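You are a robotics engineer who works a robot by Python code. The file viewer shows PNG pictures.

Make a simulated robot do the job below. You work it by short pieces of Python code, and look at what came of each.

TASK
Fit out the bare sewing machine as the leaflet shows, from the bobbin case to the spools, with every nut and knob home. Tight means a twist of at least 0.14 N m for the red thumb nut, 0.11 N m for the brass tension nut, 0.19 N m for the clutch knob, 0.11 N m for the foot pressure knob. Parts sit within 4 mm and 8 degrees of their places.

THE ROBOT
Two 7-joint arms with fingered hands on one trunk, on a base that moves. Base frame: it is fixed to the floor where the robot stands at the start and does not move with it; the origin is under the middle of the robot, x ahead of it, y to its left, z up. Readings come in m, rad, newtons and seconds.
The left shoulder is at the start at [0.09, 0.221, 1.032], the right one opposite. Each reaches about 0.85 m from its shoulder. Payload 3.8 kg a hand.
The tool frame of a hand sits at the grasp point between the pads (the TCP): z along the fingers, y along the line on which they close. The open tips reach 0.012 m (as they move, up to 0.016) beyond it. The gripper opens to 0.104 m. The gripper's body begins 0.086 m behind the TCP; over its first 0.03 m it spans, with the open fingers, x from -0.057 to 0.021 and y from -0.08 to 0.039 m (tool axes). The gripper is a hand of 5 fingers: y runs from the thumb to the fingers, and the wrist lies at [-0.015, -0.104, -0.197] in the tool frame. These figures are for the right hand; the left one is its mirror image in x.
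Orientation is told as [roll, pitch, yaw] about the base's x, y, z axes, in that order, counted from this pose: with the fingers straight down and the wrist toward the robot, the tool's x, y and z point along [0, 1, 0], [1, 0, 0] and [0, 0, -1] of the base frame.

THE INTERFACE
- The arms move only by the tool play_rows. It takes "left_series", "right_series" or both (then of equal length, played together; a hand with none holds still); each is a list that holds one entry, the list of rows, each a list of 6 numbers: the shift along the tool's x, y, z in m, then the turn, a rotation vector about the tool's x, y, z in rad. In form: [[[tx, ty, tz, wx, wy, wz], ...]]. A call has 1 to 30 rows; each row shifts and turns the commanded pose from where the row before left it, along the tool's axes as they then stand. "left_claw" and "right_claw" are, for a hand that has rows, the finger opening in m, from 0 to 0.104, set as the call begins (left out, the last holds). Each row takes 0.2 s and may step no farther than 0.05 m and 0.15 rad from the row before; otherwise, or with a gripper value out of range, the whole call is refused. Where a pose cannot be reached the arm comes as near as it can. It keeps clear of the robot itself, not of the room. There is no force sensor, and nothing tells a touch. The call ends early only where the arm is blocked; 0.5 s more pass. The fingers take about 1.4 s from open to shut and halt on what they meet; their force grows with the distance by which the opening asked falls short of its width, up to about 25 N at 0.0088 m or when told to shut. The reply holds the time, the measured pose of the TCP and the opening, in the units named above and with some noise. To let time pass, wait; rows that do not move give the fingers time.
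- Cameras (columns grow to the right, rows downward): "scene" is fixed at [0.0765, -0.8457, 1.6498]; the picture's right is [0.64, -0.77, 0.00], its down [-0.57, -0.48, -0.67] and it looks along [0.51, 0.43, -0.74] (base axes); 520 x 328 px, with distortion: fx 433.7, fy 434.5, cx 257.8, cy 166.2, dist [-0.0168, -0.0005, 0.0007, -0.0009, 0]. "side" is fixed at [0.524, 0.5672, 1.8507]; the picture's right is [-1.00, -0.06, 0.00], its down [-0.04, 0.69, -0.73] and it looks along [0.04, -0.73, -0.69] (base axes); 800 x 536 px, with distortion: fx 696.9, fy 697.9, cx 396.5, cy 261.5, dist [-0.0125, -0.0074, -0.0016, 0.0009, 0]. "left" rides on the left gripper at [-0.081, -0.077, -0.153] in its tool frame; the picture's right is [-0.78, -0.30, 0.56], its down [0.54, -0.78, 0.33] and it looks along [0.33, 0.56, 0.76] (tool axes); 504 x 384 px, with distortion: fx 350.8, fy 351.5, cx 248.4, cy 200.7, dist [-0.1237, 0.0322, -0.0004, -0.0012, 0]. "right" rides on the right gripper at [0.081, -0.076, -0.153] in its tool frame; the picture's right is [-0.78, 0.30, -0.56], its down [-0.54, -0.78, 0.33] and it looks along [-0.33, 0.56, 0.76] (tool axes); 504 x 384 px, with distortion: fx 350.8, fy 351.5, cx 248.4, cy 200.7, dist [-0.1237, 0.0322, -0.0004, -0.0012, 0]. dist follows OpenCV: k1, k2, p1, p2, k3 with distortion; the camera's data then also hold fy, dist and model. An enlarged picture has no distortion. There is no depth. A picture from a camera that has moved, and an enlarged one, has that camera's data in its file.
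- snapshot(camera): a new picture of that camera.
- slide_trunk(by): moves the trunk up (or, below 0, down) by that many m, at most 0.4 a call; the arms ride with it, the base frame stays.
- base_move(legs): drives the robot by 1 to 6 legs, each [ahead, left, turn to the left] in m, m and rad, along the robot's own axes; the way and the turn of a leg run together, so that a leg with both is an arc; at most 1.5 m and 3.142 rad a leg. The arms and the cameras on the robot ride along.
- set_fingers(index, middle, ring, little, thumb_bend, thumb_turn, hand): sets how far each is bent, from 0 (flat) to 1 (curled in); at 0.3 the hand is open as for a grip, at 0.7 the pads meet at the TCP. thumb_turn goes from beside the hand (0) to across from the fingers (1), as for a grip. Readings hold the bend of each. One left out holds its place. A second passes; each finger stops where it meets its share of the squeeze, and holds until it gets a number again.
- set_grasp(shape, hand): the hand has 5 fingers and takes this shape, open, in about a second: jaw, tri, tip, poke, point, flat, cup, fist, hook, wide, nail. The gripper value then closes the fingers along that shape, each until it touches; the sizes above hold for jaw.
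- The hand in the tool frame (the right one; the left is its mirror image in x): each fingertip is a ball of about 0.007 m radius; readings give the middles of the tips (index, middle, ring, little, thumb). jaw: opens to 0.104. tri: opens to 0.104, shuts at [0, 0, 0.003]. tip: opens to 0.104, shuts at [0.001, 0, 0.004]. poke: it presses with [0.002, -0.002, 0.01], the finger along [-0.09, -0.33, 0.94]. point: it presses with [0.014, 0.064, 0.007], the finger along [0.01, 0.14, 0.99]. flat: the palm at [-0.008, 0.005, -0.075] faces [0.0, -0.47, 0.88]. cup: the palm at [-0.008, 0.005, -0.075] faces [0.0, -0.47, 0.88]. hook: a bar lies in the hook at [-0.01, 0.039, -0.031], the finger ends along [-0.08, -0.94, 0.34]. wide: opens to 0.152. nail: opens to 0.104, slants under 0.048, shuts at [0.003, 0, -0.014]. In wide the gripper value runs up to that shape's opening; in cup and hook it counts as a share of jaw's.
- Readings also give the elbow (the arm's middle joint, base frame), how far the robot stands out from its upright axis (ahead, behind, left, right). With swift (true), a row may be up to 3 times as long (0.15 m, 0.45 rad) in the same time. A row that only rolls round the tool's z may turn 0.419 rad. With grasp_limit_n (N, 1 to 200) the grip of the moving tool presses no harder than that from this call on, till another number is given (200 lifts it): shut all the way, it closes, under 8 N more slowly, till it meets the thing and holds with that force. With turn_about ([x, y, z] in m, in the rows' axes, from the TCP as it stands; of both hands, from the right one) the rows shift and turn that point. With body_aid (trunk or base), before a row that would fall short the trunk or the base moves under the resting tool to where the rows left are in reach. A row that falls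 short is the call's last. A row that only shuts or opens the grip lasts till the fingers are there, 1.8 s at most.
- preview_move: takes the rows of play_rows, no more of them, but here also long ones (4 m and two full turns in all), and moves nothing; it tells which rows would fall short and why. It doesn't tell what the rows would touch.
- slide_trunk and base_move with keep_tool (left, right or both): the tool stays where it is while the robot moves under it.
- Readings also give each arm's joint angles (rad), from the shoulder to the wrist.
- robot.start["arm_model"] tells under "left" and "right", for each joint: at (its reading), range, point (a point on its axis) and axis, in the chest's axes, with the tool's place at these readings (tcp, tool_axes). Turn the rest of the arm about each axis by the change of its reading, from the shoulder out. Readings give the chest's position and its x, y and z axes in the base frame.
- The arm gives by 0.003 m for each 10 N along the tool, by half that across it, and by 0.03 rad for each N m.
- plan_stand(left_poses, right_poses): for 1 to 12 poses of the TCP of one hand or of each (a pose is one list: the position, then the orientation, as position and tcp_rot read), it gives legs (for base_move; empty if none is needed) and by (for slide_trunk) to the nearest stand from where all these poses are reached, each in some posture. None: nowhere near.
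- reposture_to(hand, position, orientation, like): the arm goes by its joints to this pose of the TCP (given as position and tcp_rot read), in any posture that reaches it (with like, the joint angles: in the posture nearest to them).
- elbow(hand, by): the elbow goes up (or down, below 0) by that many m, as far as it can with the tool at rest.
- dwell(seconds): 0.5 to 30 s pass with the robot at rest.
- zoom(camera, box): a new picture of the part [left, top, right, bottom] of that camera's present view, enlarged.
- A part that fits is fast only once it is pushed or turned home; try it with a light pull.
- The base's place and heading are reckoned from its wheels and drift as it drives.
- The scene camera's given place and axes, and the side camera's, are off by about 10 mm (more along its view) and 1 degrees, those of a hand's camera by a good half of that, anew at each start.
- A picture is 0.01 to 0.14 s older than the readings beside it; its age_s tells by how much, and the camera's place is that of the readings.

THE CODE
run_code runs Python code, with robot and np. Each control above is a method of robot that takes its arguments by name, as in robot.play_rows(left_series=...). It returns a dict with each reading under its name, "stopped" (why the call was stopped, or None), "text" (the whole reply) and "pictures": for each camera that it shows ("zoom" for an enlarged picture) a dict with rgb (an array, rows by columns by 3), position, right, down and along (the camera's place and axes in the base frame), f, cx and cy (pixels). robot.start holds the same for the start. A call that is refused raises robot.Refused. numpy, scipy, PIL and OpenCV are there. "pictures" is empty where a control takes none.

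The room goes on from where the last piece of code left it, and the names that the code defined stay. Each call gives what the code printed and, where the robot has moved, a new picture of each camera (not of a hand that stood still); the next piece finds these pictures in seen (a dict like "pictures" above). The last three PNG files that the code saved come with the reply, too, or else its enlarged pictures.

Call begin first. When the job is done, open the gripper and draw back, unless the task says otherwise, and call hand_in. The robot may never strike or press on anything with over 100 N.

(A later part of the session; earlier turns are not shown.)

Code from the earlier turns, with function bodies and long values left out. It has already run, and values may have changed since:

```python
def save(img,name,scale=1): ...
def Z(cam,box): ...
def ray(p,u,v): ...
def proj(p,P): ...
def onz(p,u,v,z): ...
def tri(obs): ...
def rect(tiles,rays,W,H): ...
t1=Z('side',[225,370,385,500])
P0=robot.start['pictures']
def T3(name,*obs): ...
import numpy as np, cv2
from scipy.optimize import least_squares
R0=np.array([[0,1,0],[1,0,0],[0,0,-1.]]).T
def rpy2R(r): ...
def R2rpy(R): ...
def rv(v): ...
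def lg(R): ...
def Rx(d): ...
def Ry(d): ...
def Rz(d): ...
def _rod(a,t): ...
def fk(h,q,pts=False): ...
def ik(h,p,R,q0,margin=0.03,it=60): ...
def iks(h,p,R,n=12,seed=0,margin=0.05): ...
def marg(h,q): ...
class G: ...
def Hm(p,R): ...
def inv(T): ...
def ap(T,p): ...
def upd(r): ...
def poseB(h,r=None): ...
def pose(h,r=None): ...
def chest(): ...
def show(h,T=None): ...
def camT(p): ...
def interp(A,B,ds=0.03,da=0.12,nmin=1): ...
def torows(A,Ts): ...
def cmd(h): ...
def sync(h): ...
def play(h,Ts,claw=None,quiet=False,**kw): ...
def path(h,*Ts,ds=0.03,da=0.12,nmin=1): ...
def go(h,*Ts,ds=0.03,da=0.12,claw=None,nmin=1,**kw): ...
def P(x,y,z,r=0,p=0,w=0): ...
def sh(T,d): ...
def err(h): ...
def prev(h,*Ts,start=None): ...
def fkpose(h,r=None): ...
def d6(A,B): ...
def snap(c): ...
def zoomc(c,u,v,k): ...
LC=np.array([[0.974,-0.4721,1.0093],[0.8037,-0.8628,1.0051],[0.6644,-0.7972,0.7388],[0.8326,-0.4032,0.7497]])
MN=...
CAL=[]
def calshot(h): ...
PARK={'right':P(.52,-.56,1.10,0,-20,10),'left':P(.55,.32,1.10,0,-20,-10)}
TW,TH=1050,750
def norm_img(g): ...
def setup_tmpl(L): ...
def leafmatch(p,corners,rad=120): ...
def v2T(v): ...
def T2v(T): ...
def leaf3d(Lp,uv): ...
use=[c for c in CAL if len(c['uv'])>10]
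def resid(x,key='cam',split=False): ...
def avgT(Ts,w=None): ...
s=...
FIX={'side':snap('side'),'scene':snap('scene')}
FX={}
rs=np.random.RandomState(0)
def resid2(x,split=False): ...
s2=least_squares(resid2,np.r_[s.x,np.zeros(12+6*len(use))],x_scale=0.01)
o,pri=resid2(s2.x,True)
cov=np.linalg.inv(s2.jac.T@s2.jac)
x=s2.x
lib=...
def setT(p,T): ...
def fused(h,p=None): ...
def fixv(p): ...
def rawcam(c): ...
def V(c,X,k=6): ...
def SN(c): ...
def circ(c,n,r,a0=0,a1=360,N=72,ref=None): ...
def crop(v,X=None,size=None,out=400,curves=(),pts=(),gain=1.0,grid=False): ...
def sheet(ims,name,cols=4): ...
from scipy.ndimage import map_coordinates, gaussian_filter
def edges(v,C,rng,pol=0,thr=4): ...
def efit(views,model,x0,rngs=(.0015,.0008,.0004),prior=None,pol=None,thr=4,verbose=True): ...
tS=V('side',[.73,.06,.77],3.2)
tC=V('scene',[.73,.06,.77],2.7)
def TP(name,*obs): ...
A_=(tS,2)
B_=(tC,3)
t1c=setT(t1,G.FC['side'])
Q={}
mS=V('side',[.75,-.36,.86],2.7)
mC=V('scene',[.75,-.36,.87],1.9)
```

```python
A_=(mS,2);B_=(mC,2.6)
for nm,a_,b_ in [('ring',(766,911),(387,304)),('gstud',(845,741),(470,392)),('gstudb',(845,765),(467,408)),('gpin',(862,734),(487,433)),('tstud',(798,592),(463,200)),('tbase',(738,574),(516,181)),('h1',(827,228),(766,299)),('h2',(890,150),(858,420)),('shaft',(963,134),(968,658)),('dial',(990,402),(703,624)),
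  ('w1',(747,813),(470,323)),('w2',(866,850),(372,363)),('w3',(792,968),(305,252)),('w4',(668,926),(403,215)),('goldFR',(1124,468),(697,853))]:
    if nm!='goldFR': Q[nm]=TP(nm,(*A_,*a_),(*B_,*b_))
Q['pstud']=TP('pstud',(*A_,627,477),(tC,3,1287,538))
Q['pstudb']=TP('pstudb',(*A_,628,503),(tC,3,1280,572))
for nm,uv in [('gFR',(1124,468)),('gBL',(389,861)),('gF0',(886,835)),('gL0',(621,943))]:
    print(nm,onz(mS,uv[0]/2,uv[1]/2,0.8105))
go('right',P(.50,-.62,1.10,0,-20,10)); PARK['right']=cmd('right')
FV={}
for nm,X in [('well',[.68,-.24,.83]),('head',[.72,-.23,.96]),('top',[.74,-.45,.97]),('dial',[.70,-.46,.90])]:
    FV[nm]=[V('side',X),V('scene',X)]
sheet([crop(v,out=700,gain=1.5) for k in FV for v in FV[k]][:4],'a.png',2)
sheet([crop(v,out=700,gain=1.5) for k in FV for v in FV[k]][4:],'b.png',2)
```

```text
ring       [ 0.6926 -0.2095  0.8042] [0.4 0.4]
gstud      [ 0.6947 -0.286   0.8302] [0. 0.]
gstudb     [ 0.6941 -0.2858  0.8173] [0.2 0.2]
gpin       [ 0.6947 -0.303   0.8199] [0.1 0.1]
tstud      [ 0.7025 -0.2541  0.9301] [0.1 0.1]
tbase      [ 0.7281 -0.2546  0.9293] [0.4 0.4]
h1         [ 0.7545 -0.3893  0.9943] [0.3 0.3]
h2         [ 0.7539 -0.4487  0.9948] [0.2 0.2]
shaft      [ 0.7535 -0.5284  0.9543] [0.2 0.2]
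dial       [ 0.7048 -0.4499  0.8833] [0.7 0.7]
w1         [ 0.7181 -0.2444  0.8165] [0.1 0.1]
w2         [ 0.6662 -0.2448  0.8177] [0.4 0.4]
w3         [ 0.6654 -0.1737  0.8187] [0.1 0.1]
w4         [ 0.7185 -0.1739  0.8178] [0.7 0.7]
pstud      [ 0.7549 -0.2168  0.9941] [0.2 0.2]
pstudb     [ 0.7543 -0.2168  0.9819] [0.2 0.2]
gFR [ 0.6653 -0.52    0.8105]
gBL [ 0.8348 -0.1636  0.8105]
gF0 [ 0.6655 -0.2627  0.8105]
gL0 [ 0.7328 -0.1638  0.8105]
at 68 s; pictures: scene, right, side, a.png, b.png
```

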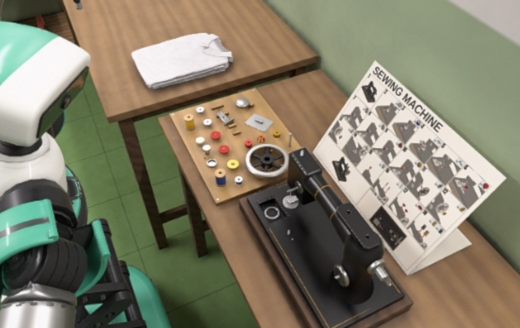

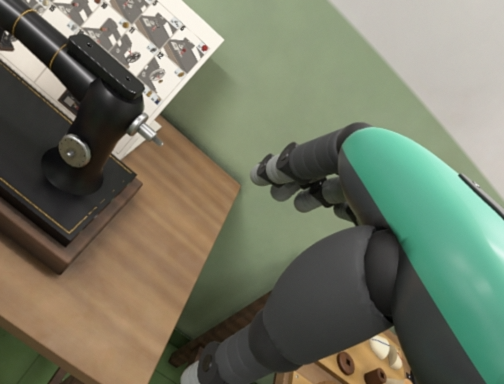

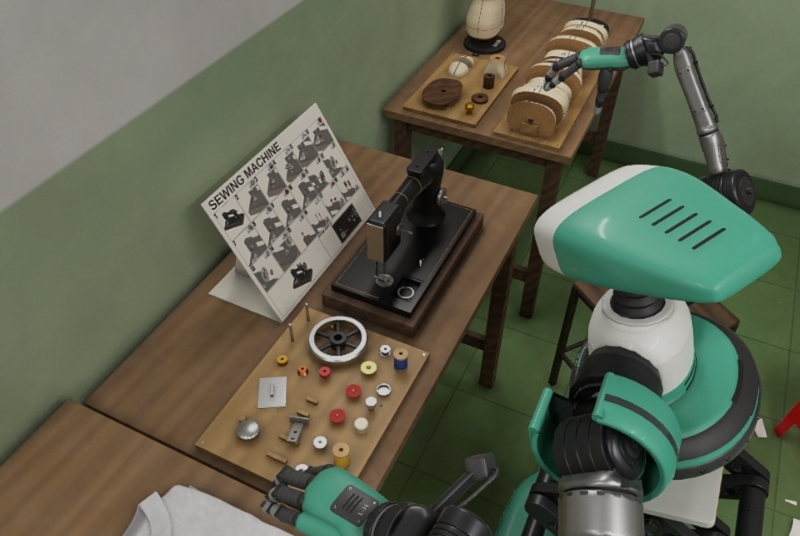

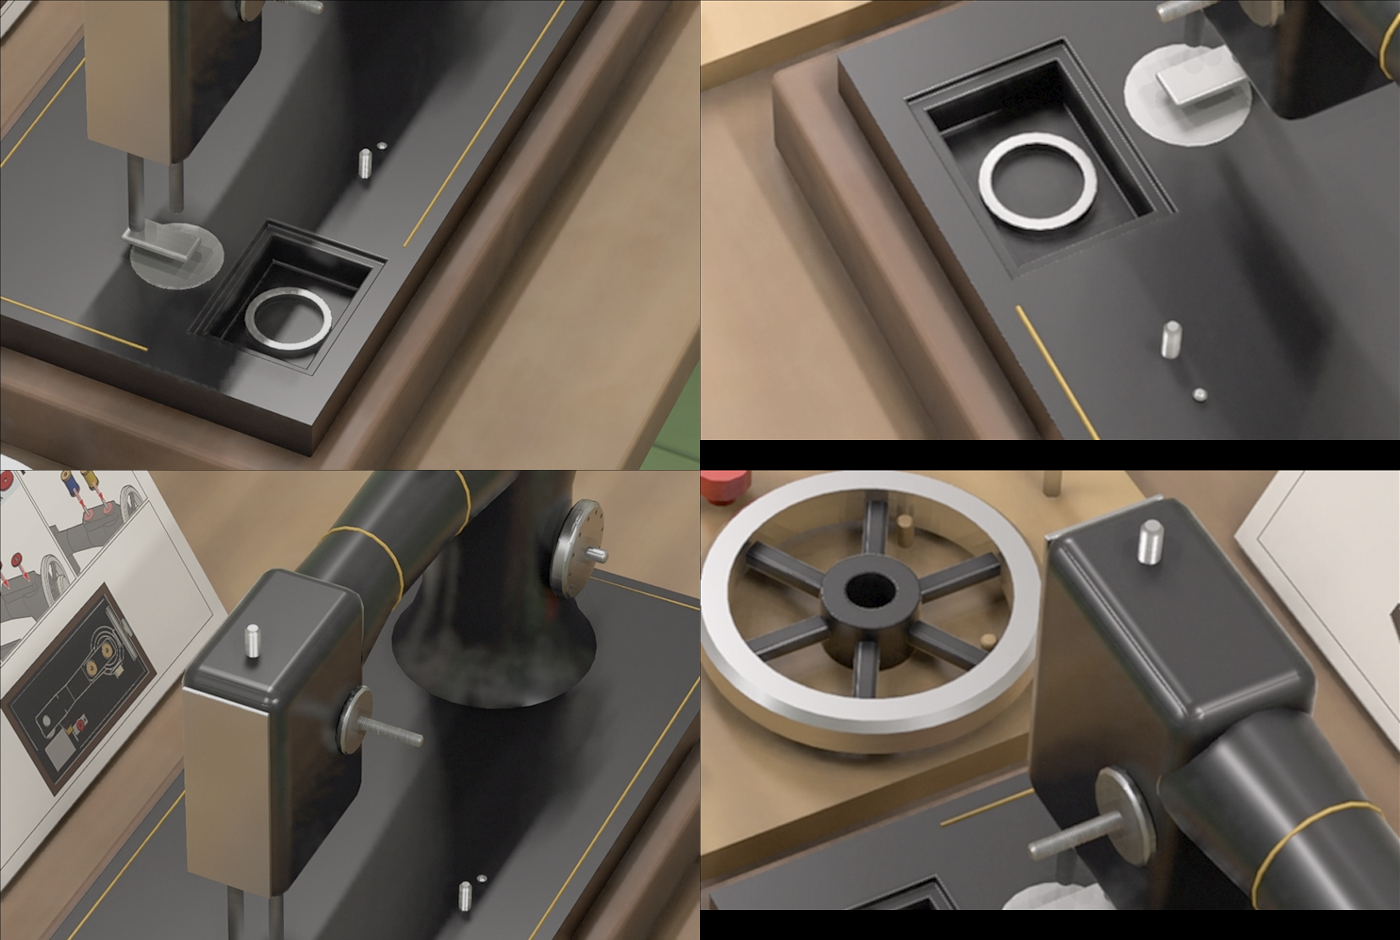

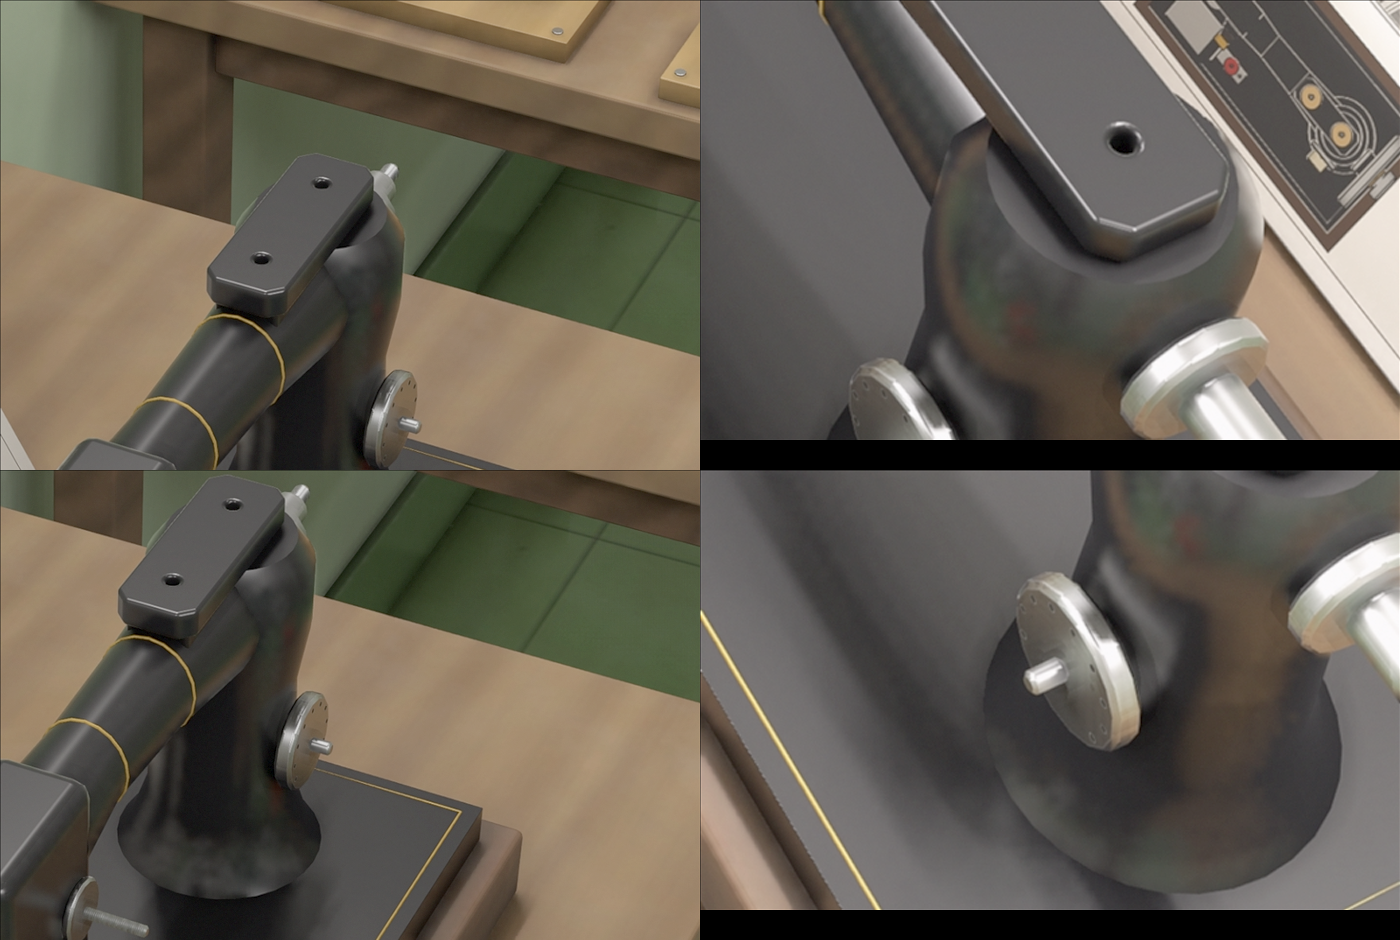

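```python
ZZ=[0,0,1]
TV={}
for nm,X in [('a',[.655,-.02,.79]),('b',[.655,.09,.79]),('c',[.655,.2,.79]),('d',[.78,.0,.79]),('e',[.78,.16,.79])]:
    TV[nm]=[V('side',X),V('scene',X)]
def best(X,pool=None):
    pool=pool or TV; out=[]
    for i in (0,1):
        vs=[pool[k][i] for k in pool]
        out.append(min(vs,key=lambda v:np.abs((proj(v,X)[0]-np.array(v['rgb'].shape[1::-1])/2)/np.array(v['rgb'].shape[1::-1])).max()))
    return out
R_={'case':(.013,.0105),'bobbin':(.01,.003),'blue':(.014,.0035),'yellow':(.014,.0035),'washer':(.0155,.004),'felt1':(.015,.0035),'felt2':(.015,.0035),'press':(.01,),'cream':(.0125,),'disc1':(.012,.003),'disc2':(.012,.003),'red':(.011,.0027),'spring':(.007,.003),'brass':(.0105,.0027),'wheel':(.046,.008,.016)}
FIT={};ims=[]
for k,rr in R_.items():
    vs=best(Q[k]); print(k,end='')
    mod=lambda x,v:[circ(x[:3],ZZ,r) for r in x[3:]]
    FIT[k]=efit(vs,mod,np.r_[Q[k],rr],rngs=(.0012,.0008,.0005))
    for v in vs: ims.append(crop(v,Q[k]-[0,0,.004],max(.045,rr[0]*2.8),260,mod(FIT[k],v)))
vs=FV['well']; mod=lambda x,v:[circ(x[:3],ZZ,r) for r in x[3:]]
FIT['ring']=efit(vs,mod,np.r_[Q['ring'],.0165,.0135]); 
for v in vs: ims.append(crop(v,Q['ring'],.05,260,mod(FIT['ring'],v)))
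sheet(ims,'a.png',6)
```

```text
case  fit [0.6298 0.0208 0.7831 0.0132 0.0112] [(60, 144, 0.19), (99, 141, 0.08)]
bobbin  fit [ 0.67   -0.0666  0.7861  0.0101  0.0029] [(114, 144, 0.06), (136, 144, 0.05)]
blue  fit [ 0.6273 -0.0484  0.8145  0.0143  0.0037] [(137, 144, 0.06), (134, 144, 0.07)]
yellow  fit [0.6278 0.1852 0.8142 0.0143 0.0037] [(138, 144, 0.04), (136, 144, 0.06)]
washer  fit [ 0.6781 -0.011   0.7864  0.0158  0.0046] [(143, 144, 0.04), (119, 144, 0.08)]
felt1  fit [0.6781 0.0504 0.7863 0.0149 0.0038] [(122, 144, 0.04), (123, 144, 0.05)]
felt2  fit [0.6782 0.1119 0.7862 0.0149 0.0038] [(125, 144, 0.03), (121, 144, 0.05)]
press  fit [0.6334 0.0647 0.7983 0.0099] [(69, 72, 0.06), (70, 72, 0.05)]
cream  fit [0.6305 0.1091 0.7882 0.0128] [(55, 72, 0.09), (51, 72, 0.09)]
disc1  fit [0.6784 0.1733 0.7863 0.0115 0.0029] [(144, 144, 0.02), (112, 135, 0.06)]
disc2  fit [0.6785 0.2347 0.7863 0.0114 0.0028] [(64, 90, 0.07), (117, 134, 0.05)]
red  fit [0.747  0.0379 0.7922 0.0108 0.0027] [(136, 144, 0.05), (138, 144, 0.05)]
spring  fit [0.7912 0.0479 0.7862 0.0074 0.0028] [(139, 144, 0.04), (121, 144, 0.06)]
brass  fit [0.8398 0.0445 0.7851 0.0103 0.0027] [(140, 144, 0.05), (142, 144, 0.05)]
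wheel  fit [ 0.7638 -0.0438  0.7964  0.0478  0.0086  0.0166] [(130, 216, 0.12), (141, 216, 0.1)]
  fit [ 0.6926 -0.2097  0.8042  0.0175  0.014 ] [(79, 144, 0.11), (144, 144, 0.04)]
at 68 s; pictures: a.png
```

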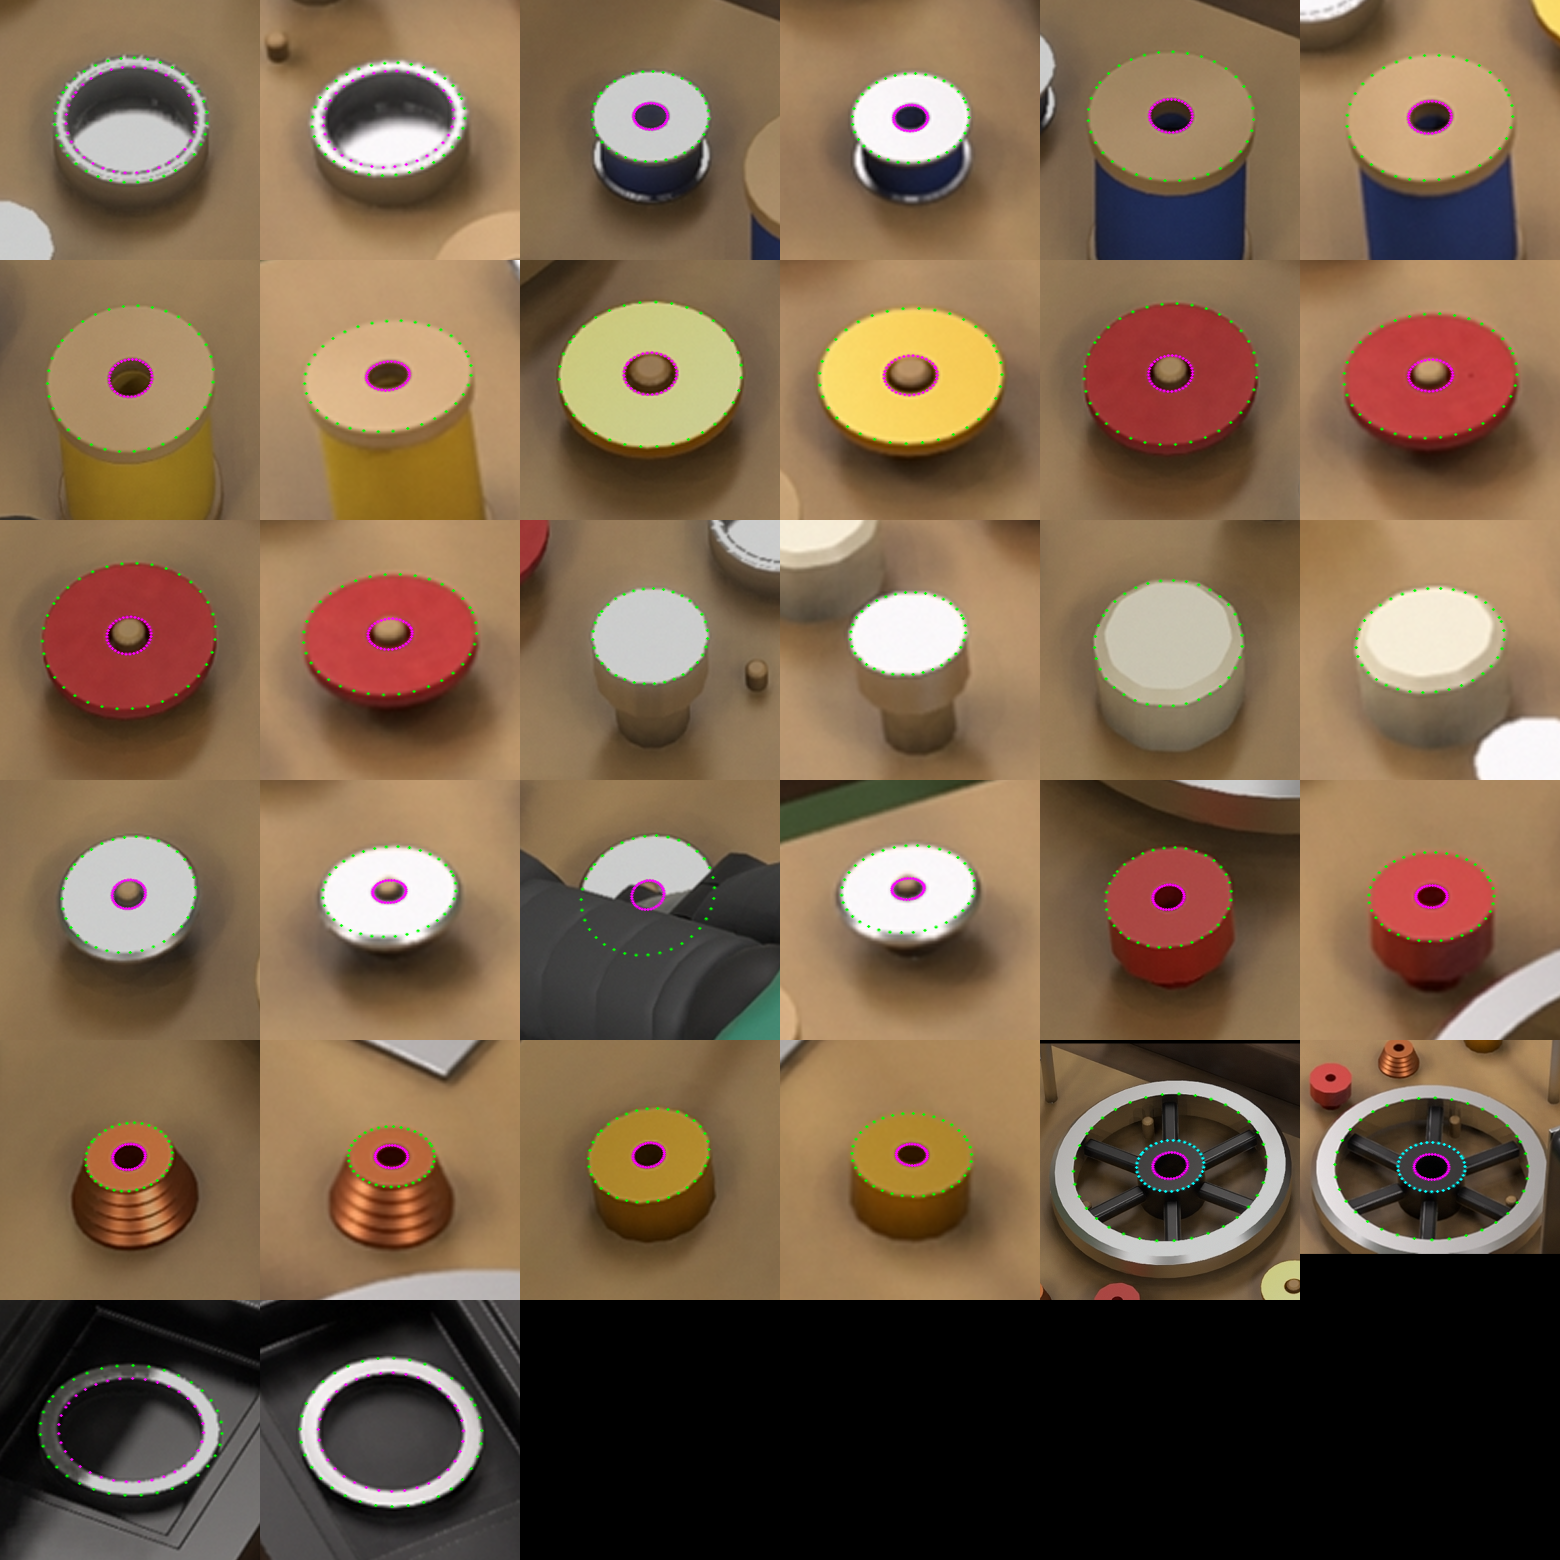

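```python
TR=P(.62,-.22,1.10,0,-10,0)
TLk=Hm([.50,.02,1.06],Rx(-90)@R0)
TLk=Hm([.54,.0,1.06],Rz(0)@Rx(-75)@R0)
print(prev('right',TR)); print(prev('left',P(.55,.25,1.10,-30,-10,0),TLk))
go('right',TR); go('left',P(.55,.25,1.10,-30,-10,0),TLk)
print(show('left'),'\n',show('right'))
```

```text
every row is in reach
right fingertips at the last pose, as now bent (base frame): [[0.545, -0.456, 1.108], [0.54, -0.473, 1.107], [0.533, -0.488, 1.111], [0.522, -0.5, 1.129], [0.436, -0.418, 1.088]]
left hand would fall short: row 2 (row 2: joint 4 at its end (1 is at the shoulder); short by 0.082 m and 0.262 rad; the last pose is in reach with the trunk moved by 0.15 m; with body_aid the robot looks for a place from which the rows are in reach)
left fingertips at the last pose, as now bent (base frame): [[0.55, -0.233, 1.066], [0.553, -0.23, 1.05], [0.557, -0.223, 1.034], [0.562, -0.201, 1.025], [0.443, -0.186, 1.061]]
left p=[0.5445 0.0799 1.0741] rpy=[-60.6  -2.9   1. ] w=0.1035 q=[ 2.37  1.83 -1.49  2.51  2.06 -0.8   1.12] 
 right p=[ 0.622  -0.2211  1.099 ] rpy=[ -0.4 -10.3  -0.1] w=0.1041 q=[ 2.34  0.97 -1.22  2.15  1.44 -1.74  1.14]
at 75 s; pictures: scene, right, left, side
```

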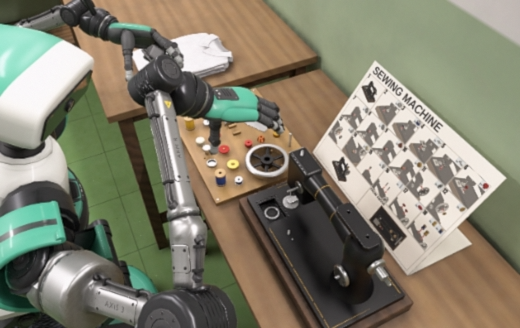

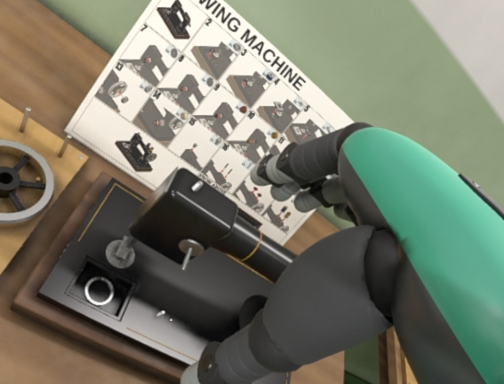

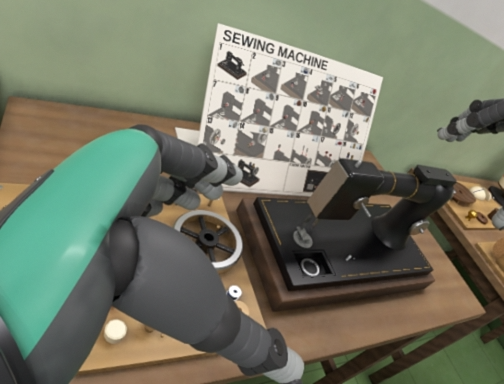

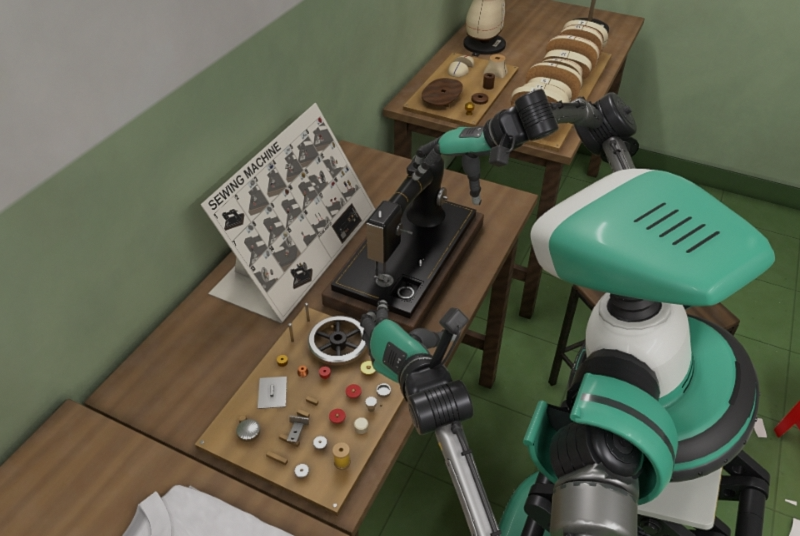

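```python
print(G.r['text']); print([k for k in G.r])
r=robot.preview_move(left_series=[[[0,0,0,0,0,0]]]); print(r)
print(ap(poseB('left'),np.array(G.r['left_fingertips'])))
```

```text
time_s: 75.1
left_position: [0.5339, -0.1336, 1.0741]
left_tcp_rot: [-1.057, -0.05, -0.374]
left_grip_width: 0.1035
left_shape: jaw
left_bend: [0.3, 0.3, 0.3, 0.3, 0.3, 0.97]
left_fingertips: [[-0.0063, 0.0579, 0.0032], [0.011, 0.0593, 0.0031], [0.0284, 0.0604, -0.0001], [0.0432, 0.0574, -0.0182], [0.0006, -0.0592, 0.0021]]
left_joint angles: [2.368, 1.827, -1.487, 2.51, 2.065, -0.801, 1.119]
left_elbow: [0.3515, 0.3325, 1.0064]
left hand out of reach, approached as far as the arm can: row 13 (row 13: joint 4 at its end (1 is at the shoulder); short by 0.027 m and 0.087 rad)
right_position: [0.4908, -0.4414, 1.099]
right_tcp_rot: [-0.007, -0.18, -0.393]
right_grip_width: 0.1041
right_shape: jaw
right_bend: [0.3, 0.3, 0.3, 0.3, 0.3, 0.97]
right_fingertips: [[0.0058, 0.0583, 0.0032], [-0.011, 0.0587, 0.0041], [-0.0279, 0.0585, -0.0004], [-0.0429, 0.0578, -0.0195], [-0.0001, -0.0592, 0.0014]]
right_joint angles: [2.342, 0.972, -1.215, 2.15, 1.436, -1.742, 1.136]
right_elbow: [0.1818, -0.6333, 1.1216]
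left joints allow a turn about the tool's z of: [1.047, -2.443]
trunk travel left (down, up): [-0.125, 0.331]
robot x, y, heading: [0.1097, -0.1242, -0.384]
stands out: [0.541, 0.367, 0.579, 0.517]
chest position: [0.1635, -0.1449, 1.0364]
chest axes: [[0.8874, -0.3579, -0.2907], [0.374, 0.9274, 0.0], [0.2696, -0.1087, 0.9568]]
['stopped', 'text', 'time_s', 'left_position', 'left_tcp_rot', 'left_grip_width', 'left_shape', 'left_bend', 'left_fingertips', 'left_joint angles', 'left_elbow', 'left hand out of reach, approached as far as the arm can', 'right_position', 'right_tcp_rot', 'right_grip_width', 'right_shape', 'right_bend', 'right_fingertips', 'right_joint angles', 'right_elbow', "left joints allow a turn about the tool's z of", 'trunk travel left (down, up)', 'robot x, y, heading', 'stands out', 'chest position', 'chest axes', 'pictures']
{'stopped': None, 'text': 'every row is in reach\nleft fingertips at the last pose, as now bent (base frame): [[0.585, -0.159, 1.083], [0.589, -0.153, 1.068], [0.595, -0.143, 1.055], [0.602, -0.119, 1.051], [0.478, -0.113, 1.072]]', 'every row is in reach': '', 'left fingertips at the last pose, as now bent (base frame)': [[0.585, -0.159, 1.083], [0.589, -0.153, 1.068], [0.595, -0.143, 1.055], [0.602, -0.119, 1.051], [0.478, -0.113, 1.072]], 'pictures': {}}
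[[ 0.5854 -0.1601  1.0809]
 [ 0.5905 -0.1529  1.066 ]
 [ 0.5963 -0.143   1.0525]
 [ 0.6021 -0.1205  1.0483]
 [ 0.4784 -0.1135  1.0696]]
at 75 s; pictures: scene, side
```

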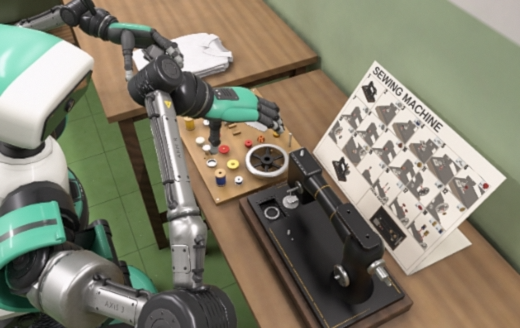

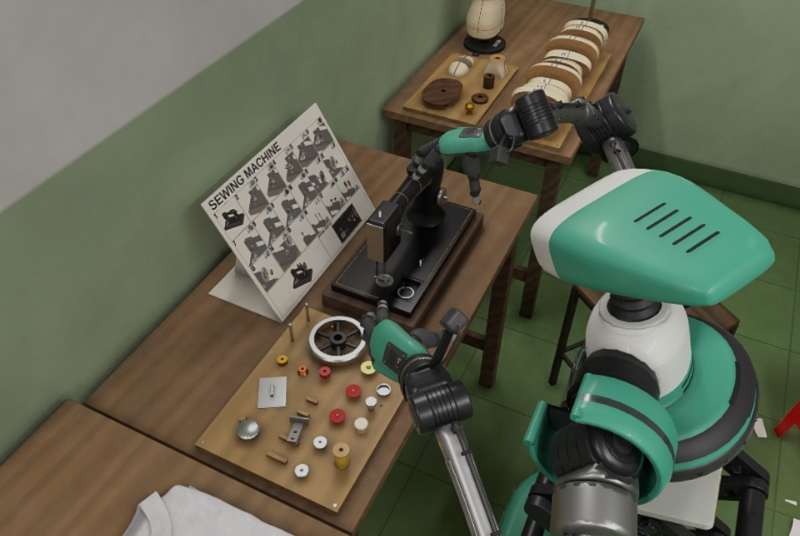

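```python
lib=r'''
STD=None
def extras(r):
    std=('stopped','text','time_s','pictures','trunk travel left (down, up)','robot x, y, heading','stands out','chest position','chest axes')
    return {k:v for k,v in r.items() if k not in std and not any(k==h+s for h in('left','right') for s in('_position','_tcp_rot','_grip_width','_shape','_bend','_fingertips','_joint angles','_elbow'))}
def play(h,Ts,claw=None,check=True,soft=False,**kw):
    r=None
    if check:
        sub=Ts if len(Ts)<=30 else [Ts[int(round(i))] for i in np.linspace(0,len(Ts)-1,30)]
        tx=prev(h,*sub)
        if not tx.startswith('every row'): print('PREVIEW',tx); raise RuntimeError('preview')
    for i in range(0,len(Ts),30):
        part=Ts[i:i+30]
        a={h+'_series':[torows(cmd(h),part)]}
        if claw is not None and i==0: a[h+'_claw']=float(claw)
        r=upd(robot.play_rows(**a,**kw))
        G.cmd[h]=inv(G.W)@part[-1]
        ex={k:v for k,v in extras(r).items() if 'joints allow' not in k}
        if ex: print('NOTE',ex)
        bad=r['stopped'] or any('out of reach' in k or 'short' in k for k in ex)
        if bad:
            print('STOPPED',r['stopped']); sync(h); print(show(h))
            if not soft: raise RuntimeError('stopped')
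            return r
    e=np.linalg.norm(pose(h)[:3,3]-cmd(h)[:3,3])
    if e>0.008: print('WARN off by',err(h))
    return r
BOX=[((.545,-.72,0),(1.15,.30,.763)),((.545,.30,0),(1.15,1.5,.80)),((.59,-.105,0),(.88,.27,.80)),((.61,-.065,0),(.645,-.03,.816)),((.61,.17,0),(.645,.2,.816)),((.845,-.08,0),(.86,0,.826)),
 ((.638,-.54,0),(.87,-.15,.80)),((.655,-.525,0),(.853,-.165,.818)),((.733,-.28,.875),(.777,-.195,.983)),((.74,-.23,.818),(.785,-.205,.875)),((.727,-.49,.92),(.782,-.28,.995)),((.71,-.495,.818),(.80,-.405,.98)),
 ((.70,-.268,.917),(.735,-.241,.943)),((.745,-.53,.945),(.763,-.48,.963)),((.75,-.222,.98),(.76,-.212,.995))]
G.box=list(BOX)
def wdist(X):
    X=np.atleast_2d(X); d=np.full(len(X),9.)
    for lo,hi in G.box:
        d=np.minimum(d,np.linalg.norm(np.maximum(0,np.maximum(np.array(lo)-X,X-np.array(hi))),axis=1))
    n=np.array([-.866,0,.5]); s=(X-[.90,0,.765])@n
    out=np.maximum(0,np.maximum(np.maximum(X[:,1]+.05,-.475-X[:,1]),X[:,2]-1.03))
    return np.minimum(d,np.hypot(np.maximum(s,0),out))
def hsph(h,fingers=True):
    S=[(-.018,-.015,-.095,.038),(-.018,-.05,-.135,.042),(-.015,-.085,-.175,.05),(-.015,-.104,-.197,.055),(.081,-.078,-.16,.028),(.045,-.085,-.17,.02),(0.003,.02,-.065,.02),(-.04,.02,-.075,.02),(0,-.04,-.06,.02)]
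    if fingers: S+=[(.006,.04,-.03,.02),(-.04,.04,-.04,.02),(0,-.04,-.02,.02),(0,0,0,.02)]
    S=np.array(S)
    if h=='left': S[:,0]*=-1
    return S
def clear(h,T,fingers=True):
    S=hsph(h,fingers); return (wdist(ap(T,S[:,:3]))-S[:,3]).min()
def hh(Tl,Tr):
    A=hsph('left');B=hsph('right')
    return (np.linalg.norm(ap(Tl,A[:,:3])[:,None]-ap(Tr,B[:,:3])[None],axis=2)-A[:,3][:,None]-B[:,3][None]).min()
def track(h,Ts,q=None,C=None,margin=.04):
    C=chest() if C is None else C; Ci=inv(C); q=np.array(G.r[h+'_joint angles'] if q is None else q); qs=[]
    for T in Ts:
        D=Ci@T; q,e=ik(h,D[:3,3],D[:3,:3],q,margin,25)
        if e>2e-3: return None
        qs.append(q)
    return qs
def armclear(h,q,C=None):
    C=chest() if C is None else C
    Pj=ap(C,fk(h,q,True)[2]); X=np.array([Pj[3]+(Pj[5]-Pj[3])*t for t in np.linspace(0,1,6)])
    return (wdist(X)-np.array([.07,.06,.045,.045,.045,.055])).min()
def lookT(h,X,d,dist,roll,px=(125,200)):
    d=np.array(d,float);d/=np.linalg.norm(d)
    u=px[0] if h=='right' else 500-px[0]
    c=np.array([(u-248.4)/350.8,(px[1]-200.7)/351.5,1]);c/=np.linalg.norm(c)
    dt=G.MC[h][:3,:3]@c
    Rb=R0.copy(); a=Rb@dt; ax=np.cross(a,d); ang=np.arctan2(np.linalg.norm(ax),a@d)
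    R=rv(d*np.radians(roll))@rv(ax/np.linalg.norm(ax)*ang)@Rb
    return Hm(np.array(X)-d*dist-R@G.MC[h][:3,3],R)
def lookplan(h,X,d,dist,other=None,minclear=.03,show_=True,rolls=range(-90,91,15),pxs=((125,200),(200,90),(90,300))):
    o='left' if h=='right' else 'right'; To=cmd(o) if other is None else other; res=[]
    for px in pxs:
      for ro in rolls:
        T=lookT(h,X,d,dist,ro,px); c=clear(h,T); c2=hh(T,To) if h=='left' else hh(To,T)
        if min(c,c2)<minclear: continue
        qs=track(h,interp(cmd(h),T,.08,.3))
        if qs is None: continue
        ca=armclear(h,qs[-1])
        if ca<minclear: continue
        ang=np.linalg.norm(lg(cmd(h)[:3,:3].T@T[:3,:3]))
        res.append((min(marg(h,qs[-1]),.35)+2*min(c,c2,ca,.08)-.1*ang,ro,px,c,c2,ca,marg(h,qs[-1]),T))
    res.sort(key=lambda a:-a[0])
    if not res: print('no look pose'); return None
    if show_: print('look',np.round(res[0][3:7],3),res[0][1:3],show(h,res[0][-1]).split('w=')[0])
    return res[0][-1]
def safego(h,*Ts,minclear=.015,**kw):
    o='left' if h=='right' else 'right'
    pp=path(h,*Ts); c=min(clear(h,T) for T in pp); c2=min(hh(T,cmd(o)) if h=='left' else hh(cmd(o),T) for T in pp)
    if min(c,c2)<minclear: print('clearance',c,c2); raise RuntimeError('clear')
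    return go(h,*Ts,**kw)
'''
open('lib7.py','w').write(lib); exec(lib)
sync('left')
Xc=ap(cmd('right'),[0,0,-.03])
T=lookplan('left',Xc,[0.1,-1,0.0],.33)
if T is not None: safego('left',T)
```

```text
look [0.16  0.123 0.138 0.377] (0, (90, 300)) left p=[ 0.6678 -0.0594  1.0863] rpy=[-93.4 -17.6  -5.2]
at 77 s; pictures: scene, left, side
```

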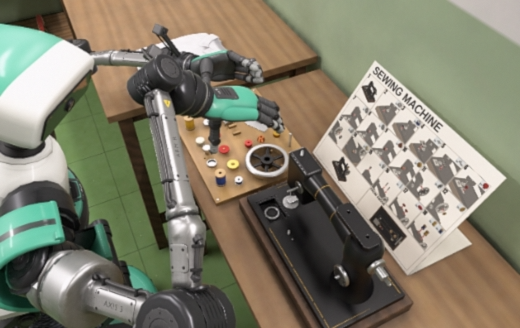

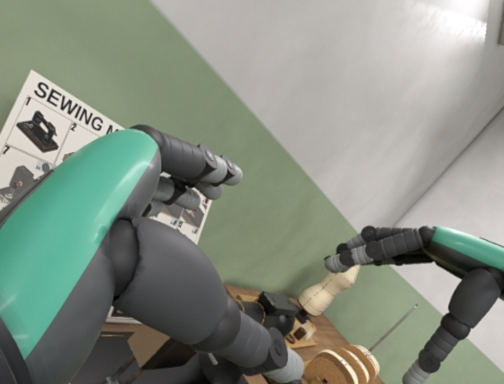

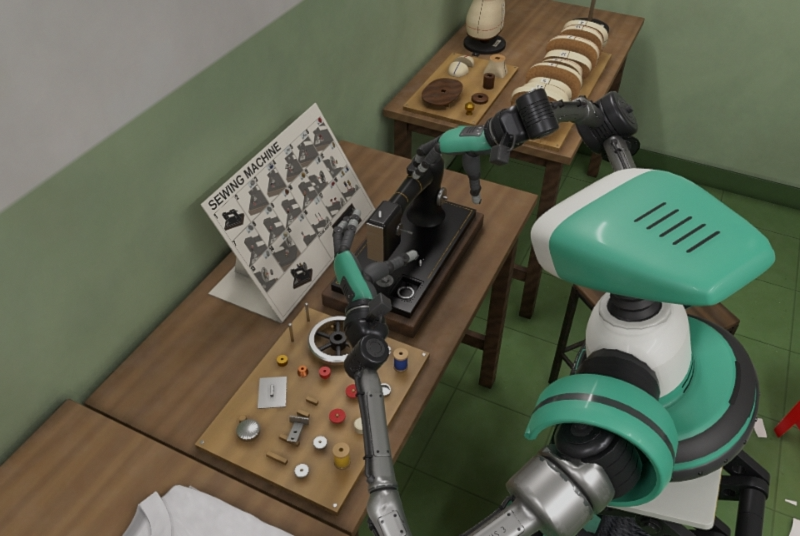

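```python
lib=r'''
def ortho(v,O,ex,ey,size,out=400,grid=0.01,gain=1.3,curves=()):
    O=np.array(O,float);ex=np.array(ex,float);ey=np.array(ey,float)
    t=(np.arange(out)+.5)/out*size-size/2
    X=O+t[None,:,None]*ex+t[:,None,None]*ey
    q=proj(v,X.reshape(-1,3)).reshape(out,out,2).astype(np.float32)
    im=cv2.remap(v['rgb'],q[...,0],q[...,1],cv2.INTER_CUBIC)
    im=(255*(im/255.)**(1/gain)).astype(np.uint8)
    if grid:
        ov=im.copy()
        for k in range(-int(size/2/grid),int(size/2/grid)+1):
            c=int(round((k*grid+size/2)/size*out-.5)); col=(255,0,0) if k==0 else (0,255,255)
            ov[:,min(max(c,0),out-1)]=col; ov[min(max(c,0),out-1),:]=col
        im=cv2.addWeighted(ov,.4,im,.6,0)
    return im
def grip(h,w,n=1,**kw): return play(h,[cmd(h)]*n,claw=w,check=False,**kw)
def shape(h,s): return upd(robot.set_grasp(shape=s,hand=h))
def tips(h): return np.round(np.array(G.r[h+'_fingertips'])*1000,1).tolist()
'''
open('lib8.py','w').write(lib); exec(lib)
safego('left',lookT('left',Xc,[0.05,-1,0.0],.33,0,(110,230)))
ims=[];FT={}
for s_ in ('tip','tri','nail'):
    shape('right',s_)
    for w in (.05,.03,.02,.004):
        r=grip('right',w); FT[s_,w]=np.array(r['right_fingertips'])
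        print(s_,w,r['right_grip_width'],tips('right'),r['right_bend'])
        F=fused('right'); Xc=ap(F,[0,0,-.04]); v=V('left',Xc,2.6)
        ims.append(ortho(v,Xc,-F[:3,1],F[:3,2],.14,380))
sheet(ims,'a.png',4)
```

```text
tip 0.05 0.0488 [[-0.2, 31.9, 3.8], [-8.9, -3.7, -46.9], [-24.5, -7.7, -55.0], [-36.0, -7.9, -62.3], [0.1, -32.4, 4.0]] [0.51, 0.93, 0.95, 0.96, 0.51, 1.0]
tip 0.03 0.0278 [[0.4, 16.9, 2.9], [-8.4, -3.9, -47.7], [-25.2, -7.8, -56.4], [-35.3, -7.9, -62.6], [0.9, -18.9, 2.7]] [0.62, 0.94, 0.96, 0.97, 0.59, 1.0]
tip 0.02 0.0165 [[1.0, 16.5, 4.1], [-9.2, -2.6, -47.2], [-25.2, -7.8, -56.4], [-37.2, -7.8, -62.1], [-0.1, -17.6, 3.1]] [0.63, 0.93, 0.95, 0.96, 0.64, 1.0]
tip 0.004 0.0035 [[1.9, 6.9, 3.0], [-9.2, -3.9, -48.2], [-25.2, -7.8, -56.4], [-35.3, -8.2, -63.1], [0.4, -7.9, 2.4]] [0.7, 0.93, 0.96, 0.97, 0.69, 1.0]
tri 0.05 0.0495 [[8.6, 32.9, 4.6], [-8.7, 32.0, 3.5], [-24.6, -8.4, -56.5], [-36.5, -9.3, -62.0], [-0.1, -32.5, 2.8]] [0.51, 0.51, 0.95, 0.96, 0.51, 1.0]
tri 0.03 0.0295 [[8.9, 22.4, 2.9], [-8.7, 20.5, 4.2], [-25.1, -6.7, -55.2], [-36.3, -8.1, -61.4], [0.1, -22.7, 3.1]] [0.59, 0.59, 0.95, 0.96, 0.58, 1.0]
tri 0.02 0.0175 [[8.0, 17.3, 4.1], [-9.1, 17.0, 3.9], [-24.9, -7.3, -55.7], [-35.5, -7.6, -62.1], [0.0, -17.3, 3.3]] [0.62, 0.62, 0.95, 0.96, 0.64, 1.0]
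tri 0.004 0.0054 [[8.4, 6.1, 3.2], [-9.5, 6.5, 0.9], [-25.5, -6.8, -60.9], [-36.3, -7.2, -65.6], [0.0, -2.2, -1.1]] [0.71, 0.71, 0.98, 0.99, 0.73, 1.0]
nail 0.05 0.0464 [[0.6, 28.3, -12.5], [-9.3, -4.3, -47.6], [-24.7, -6.8, -56.0], [-36.1, -6.6, -62.0], [1.8, -27.8, -13.9]] [0.62, 0.93, 0.95, 0.97, 0.42, 1.0]
nail 0.03 0.0299 [[1.6, 20.8, -13.3], [-8.8, -3.8, -46.9], [-24.0, -6.5, -55.0], [-37.2, -7.9, -61.2], [1.8, -22.2, -16.2]] [0.71, 0.93, 0.95, 0.96, 0.5, 1.0]
nail 0.02 0.0199 [[3.1, 16.8, -13.5], [-8.8, -3.8, -47.6], [-25.9, -7.1, -57.2], [-36.1, -8.6, -61.5], [2.4, -17.9, -15.3]] [0.72, 0.93, 0.95, 0.96, 0.5, 1.0]
nail 0.004 0.0047 [[3.5, 7.8, -13.9], [-10.0, -4.5, -48.1], [-25.9, -7.1, -57.2], [-36.5, -7.8, -63.2], [2.7, -10.1, -16.0]] [0.75, 0.94, 0.96, 0.97, 0.5, 1.0]
at 98 s; pictures: scene, right, left, side, a.png
```

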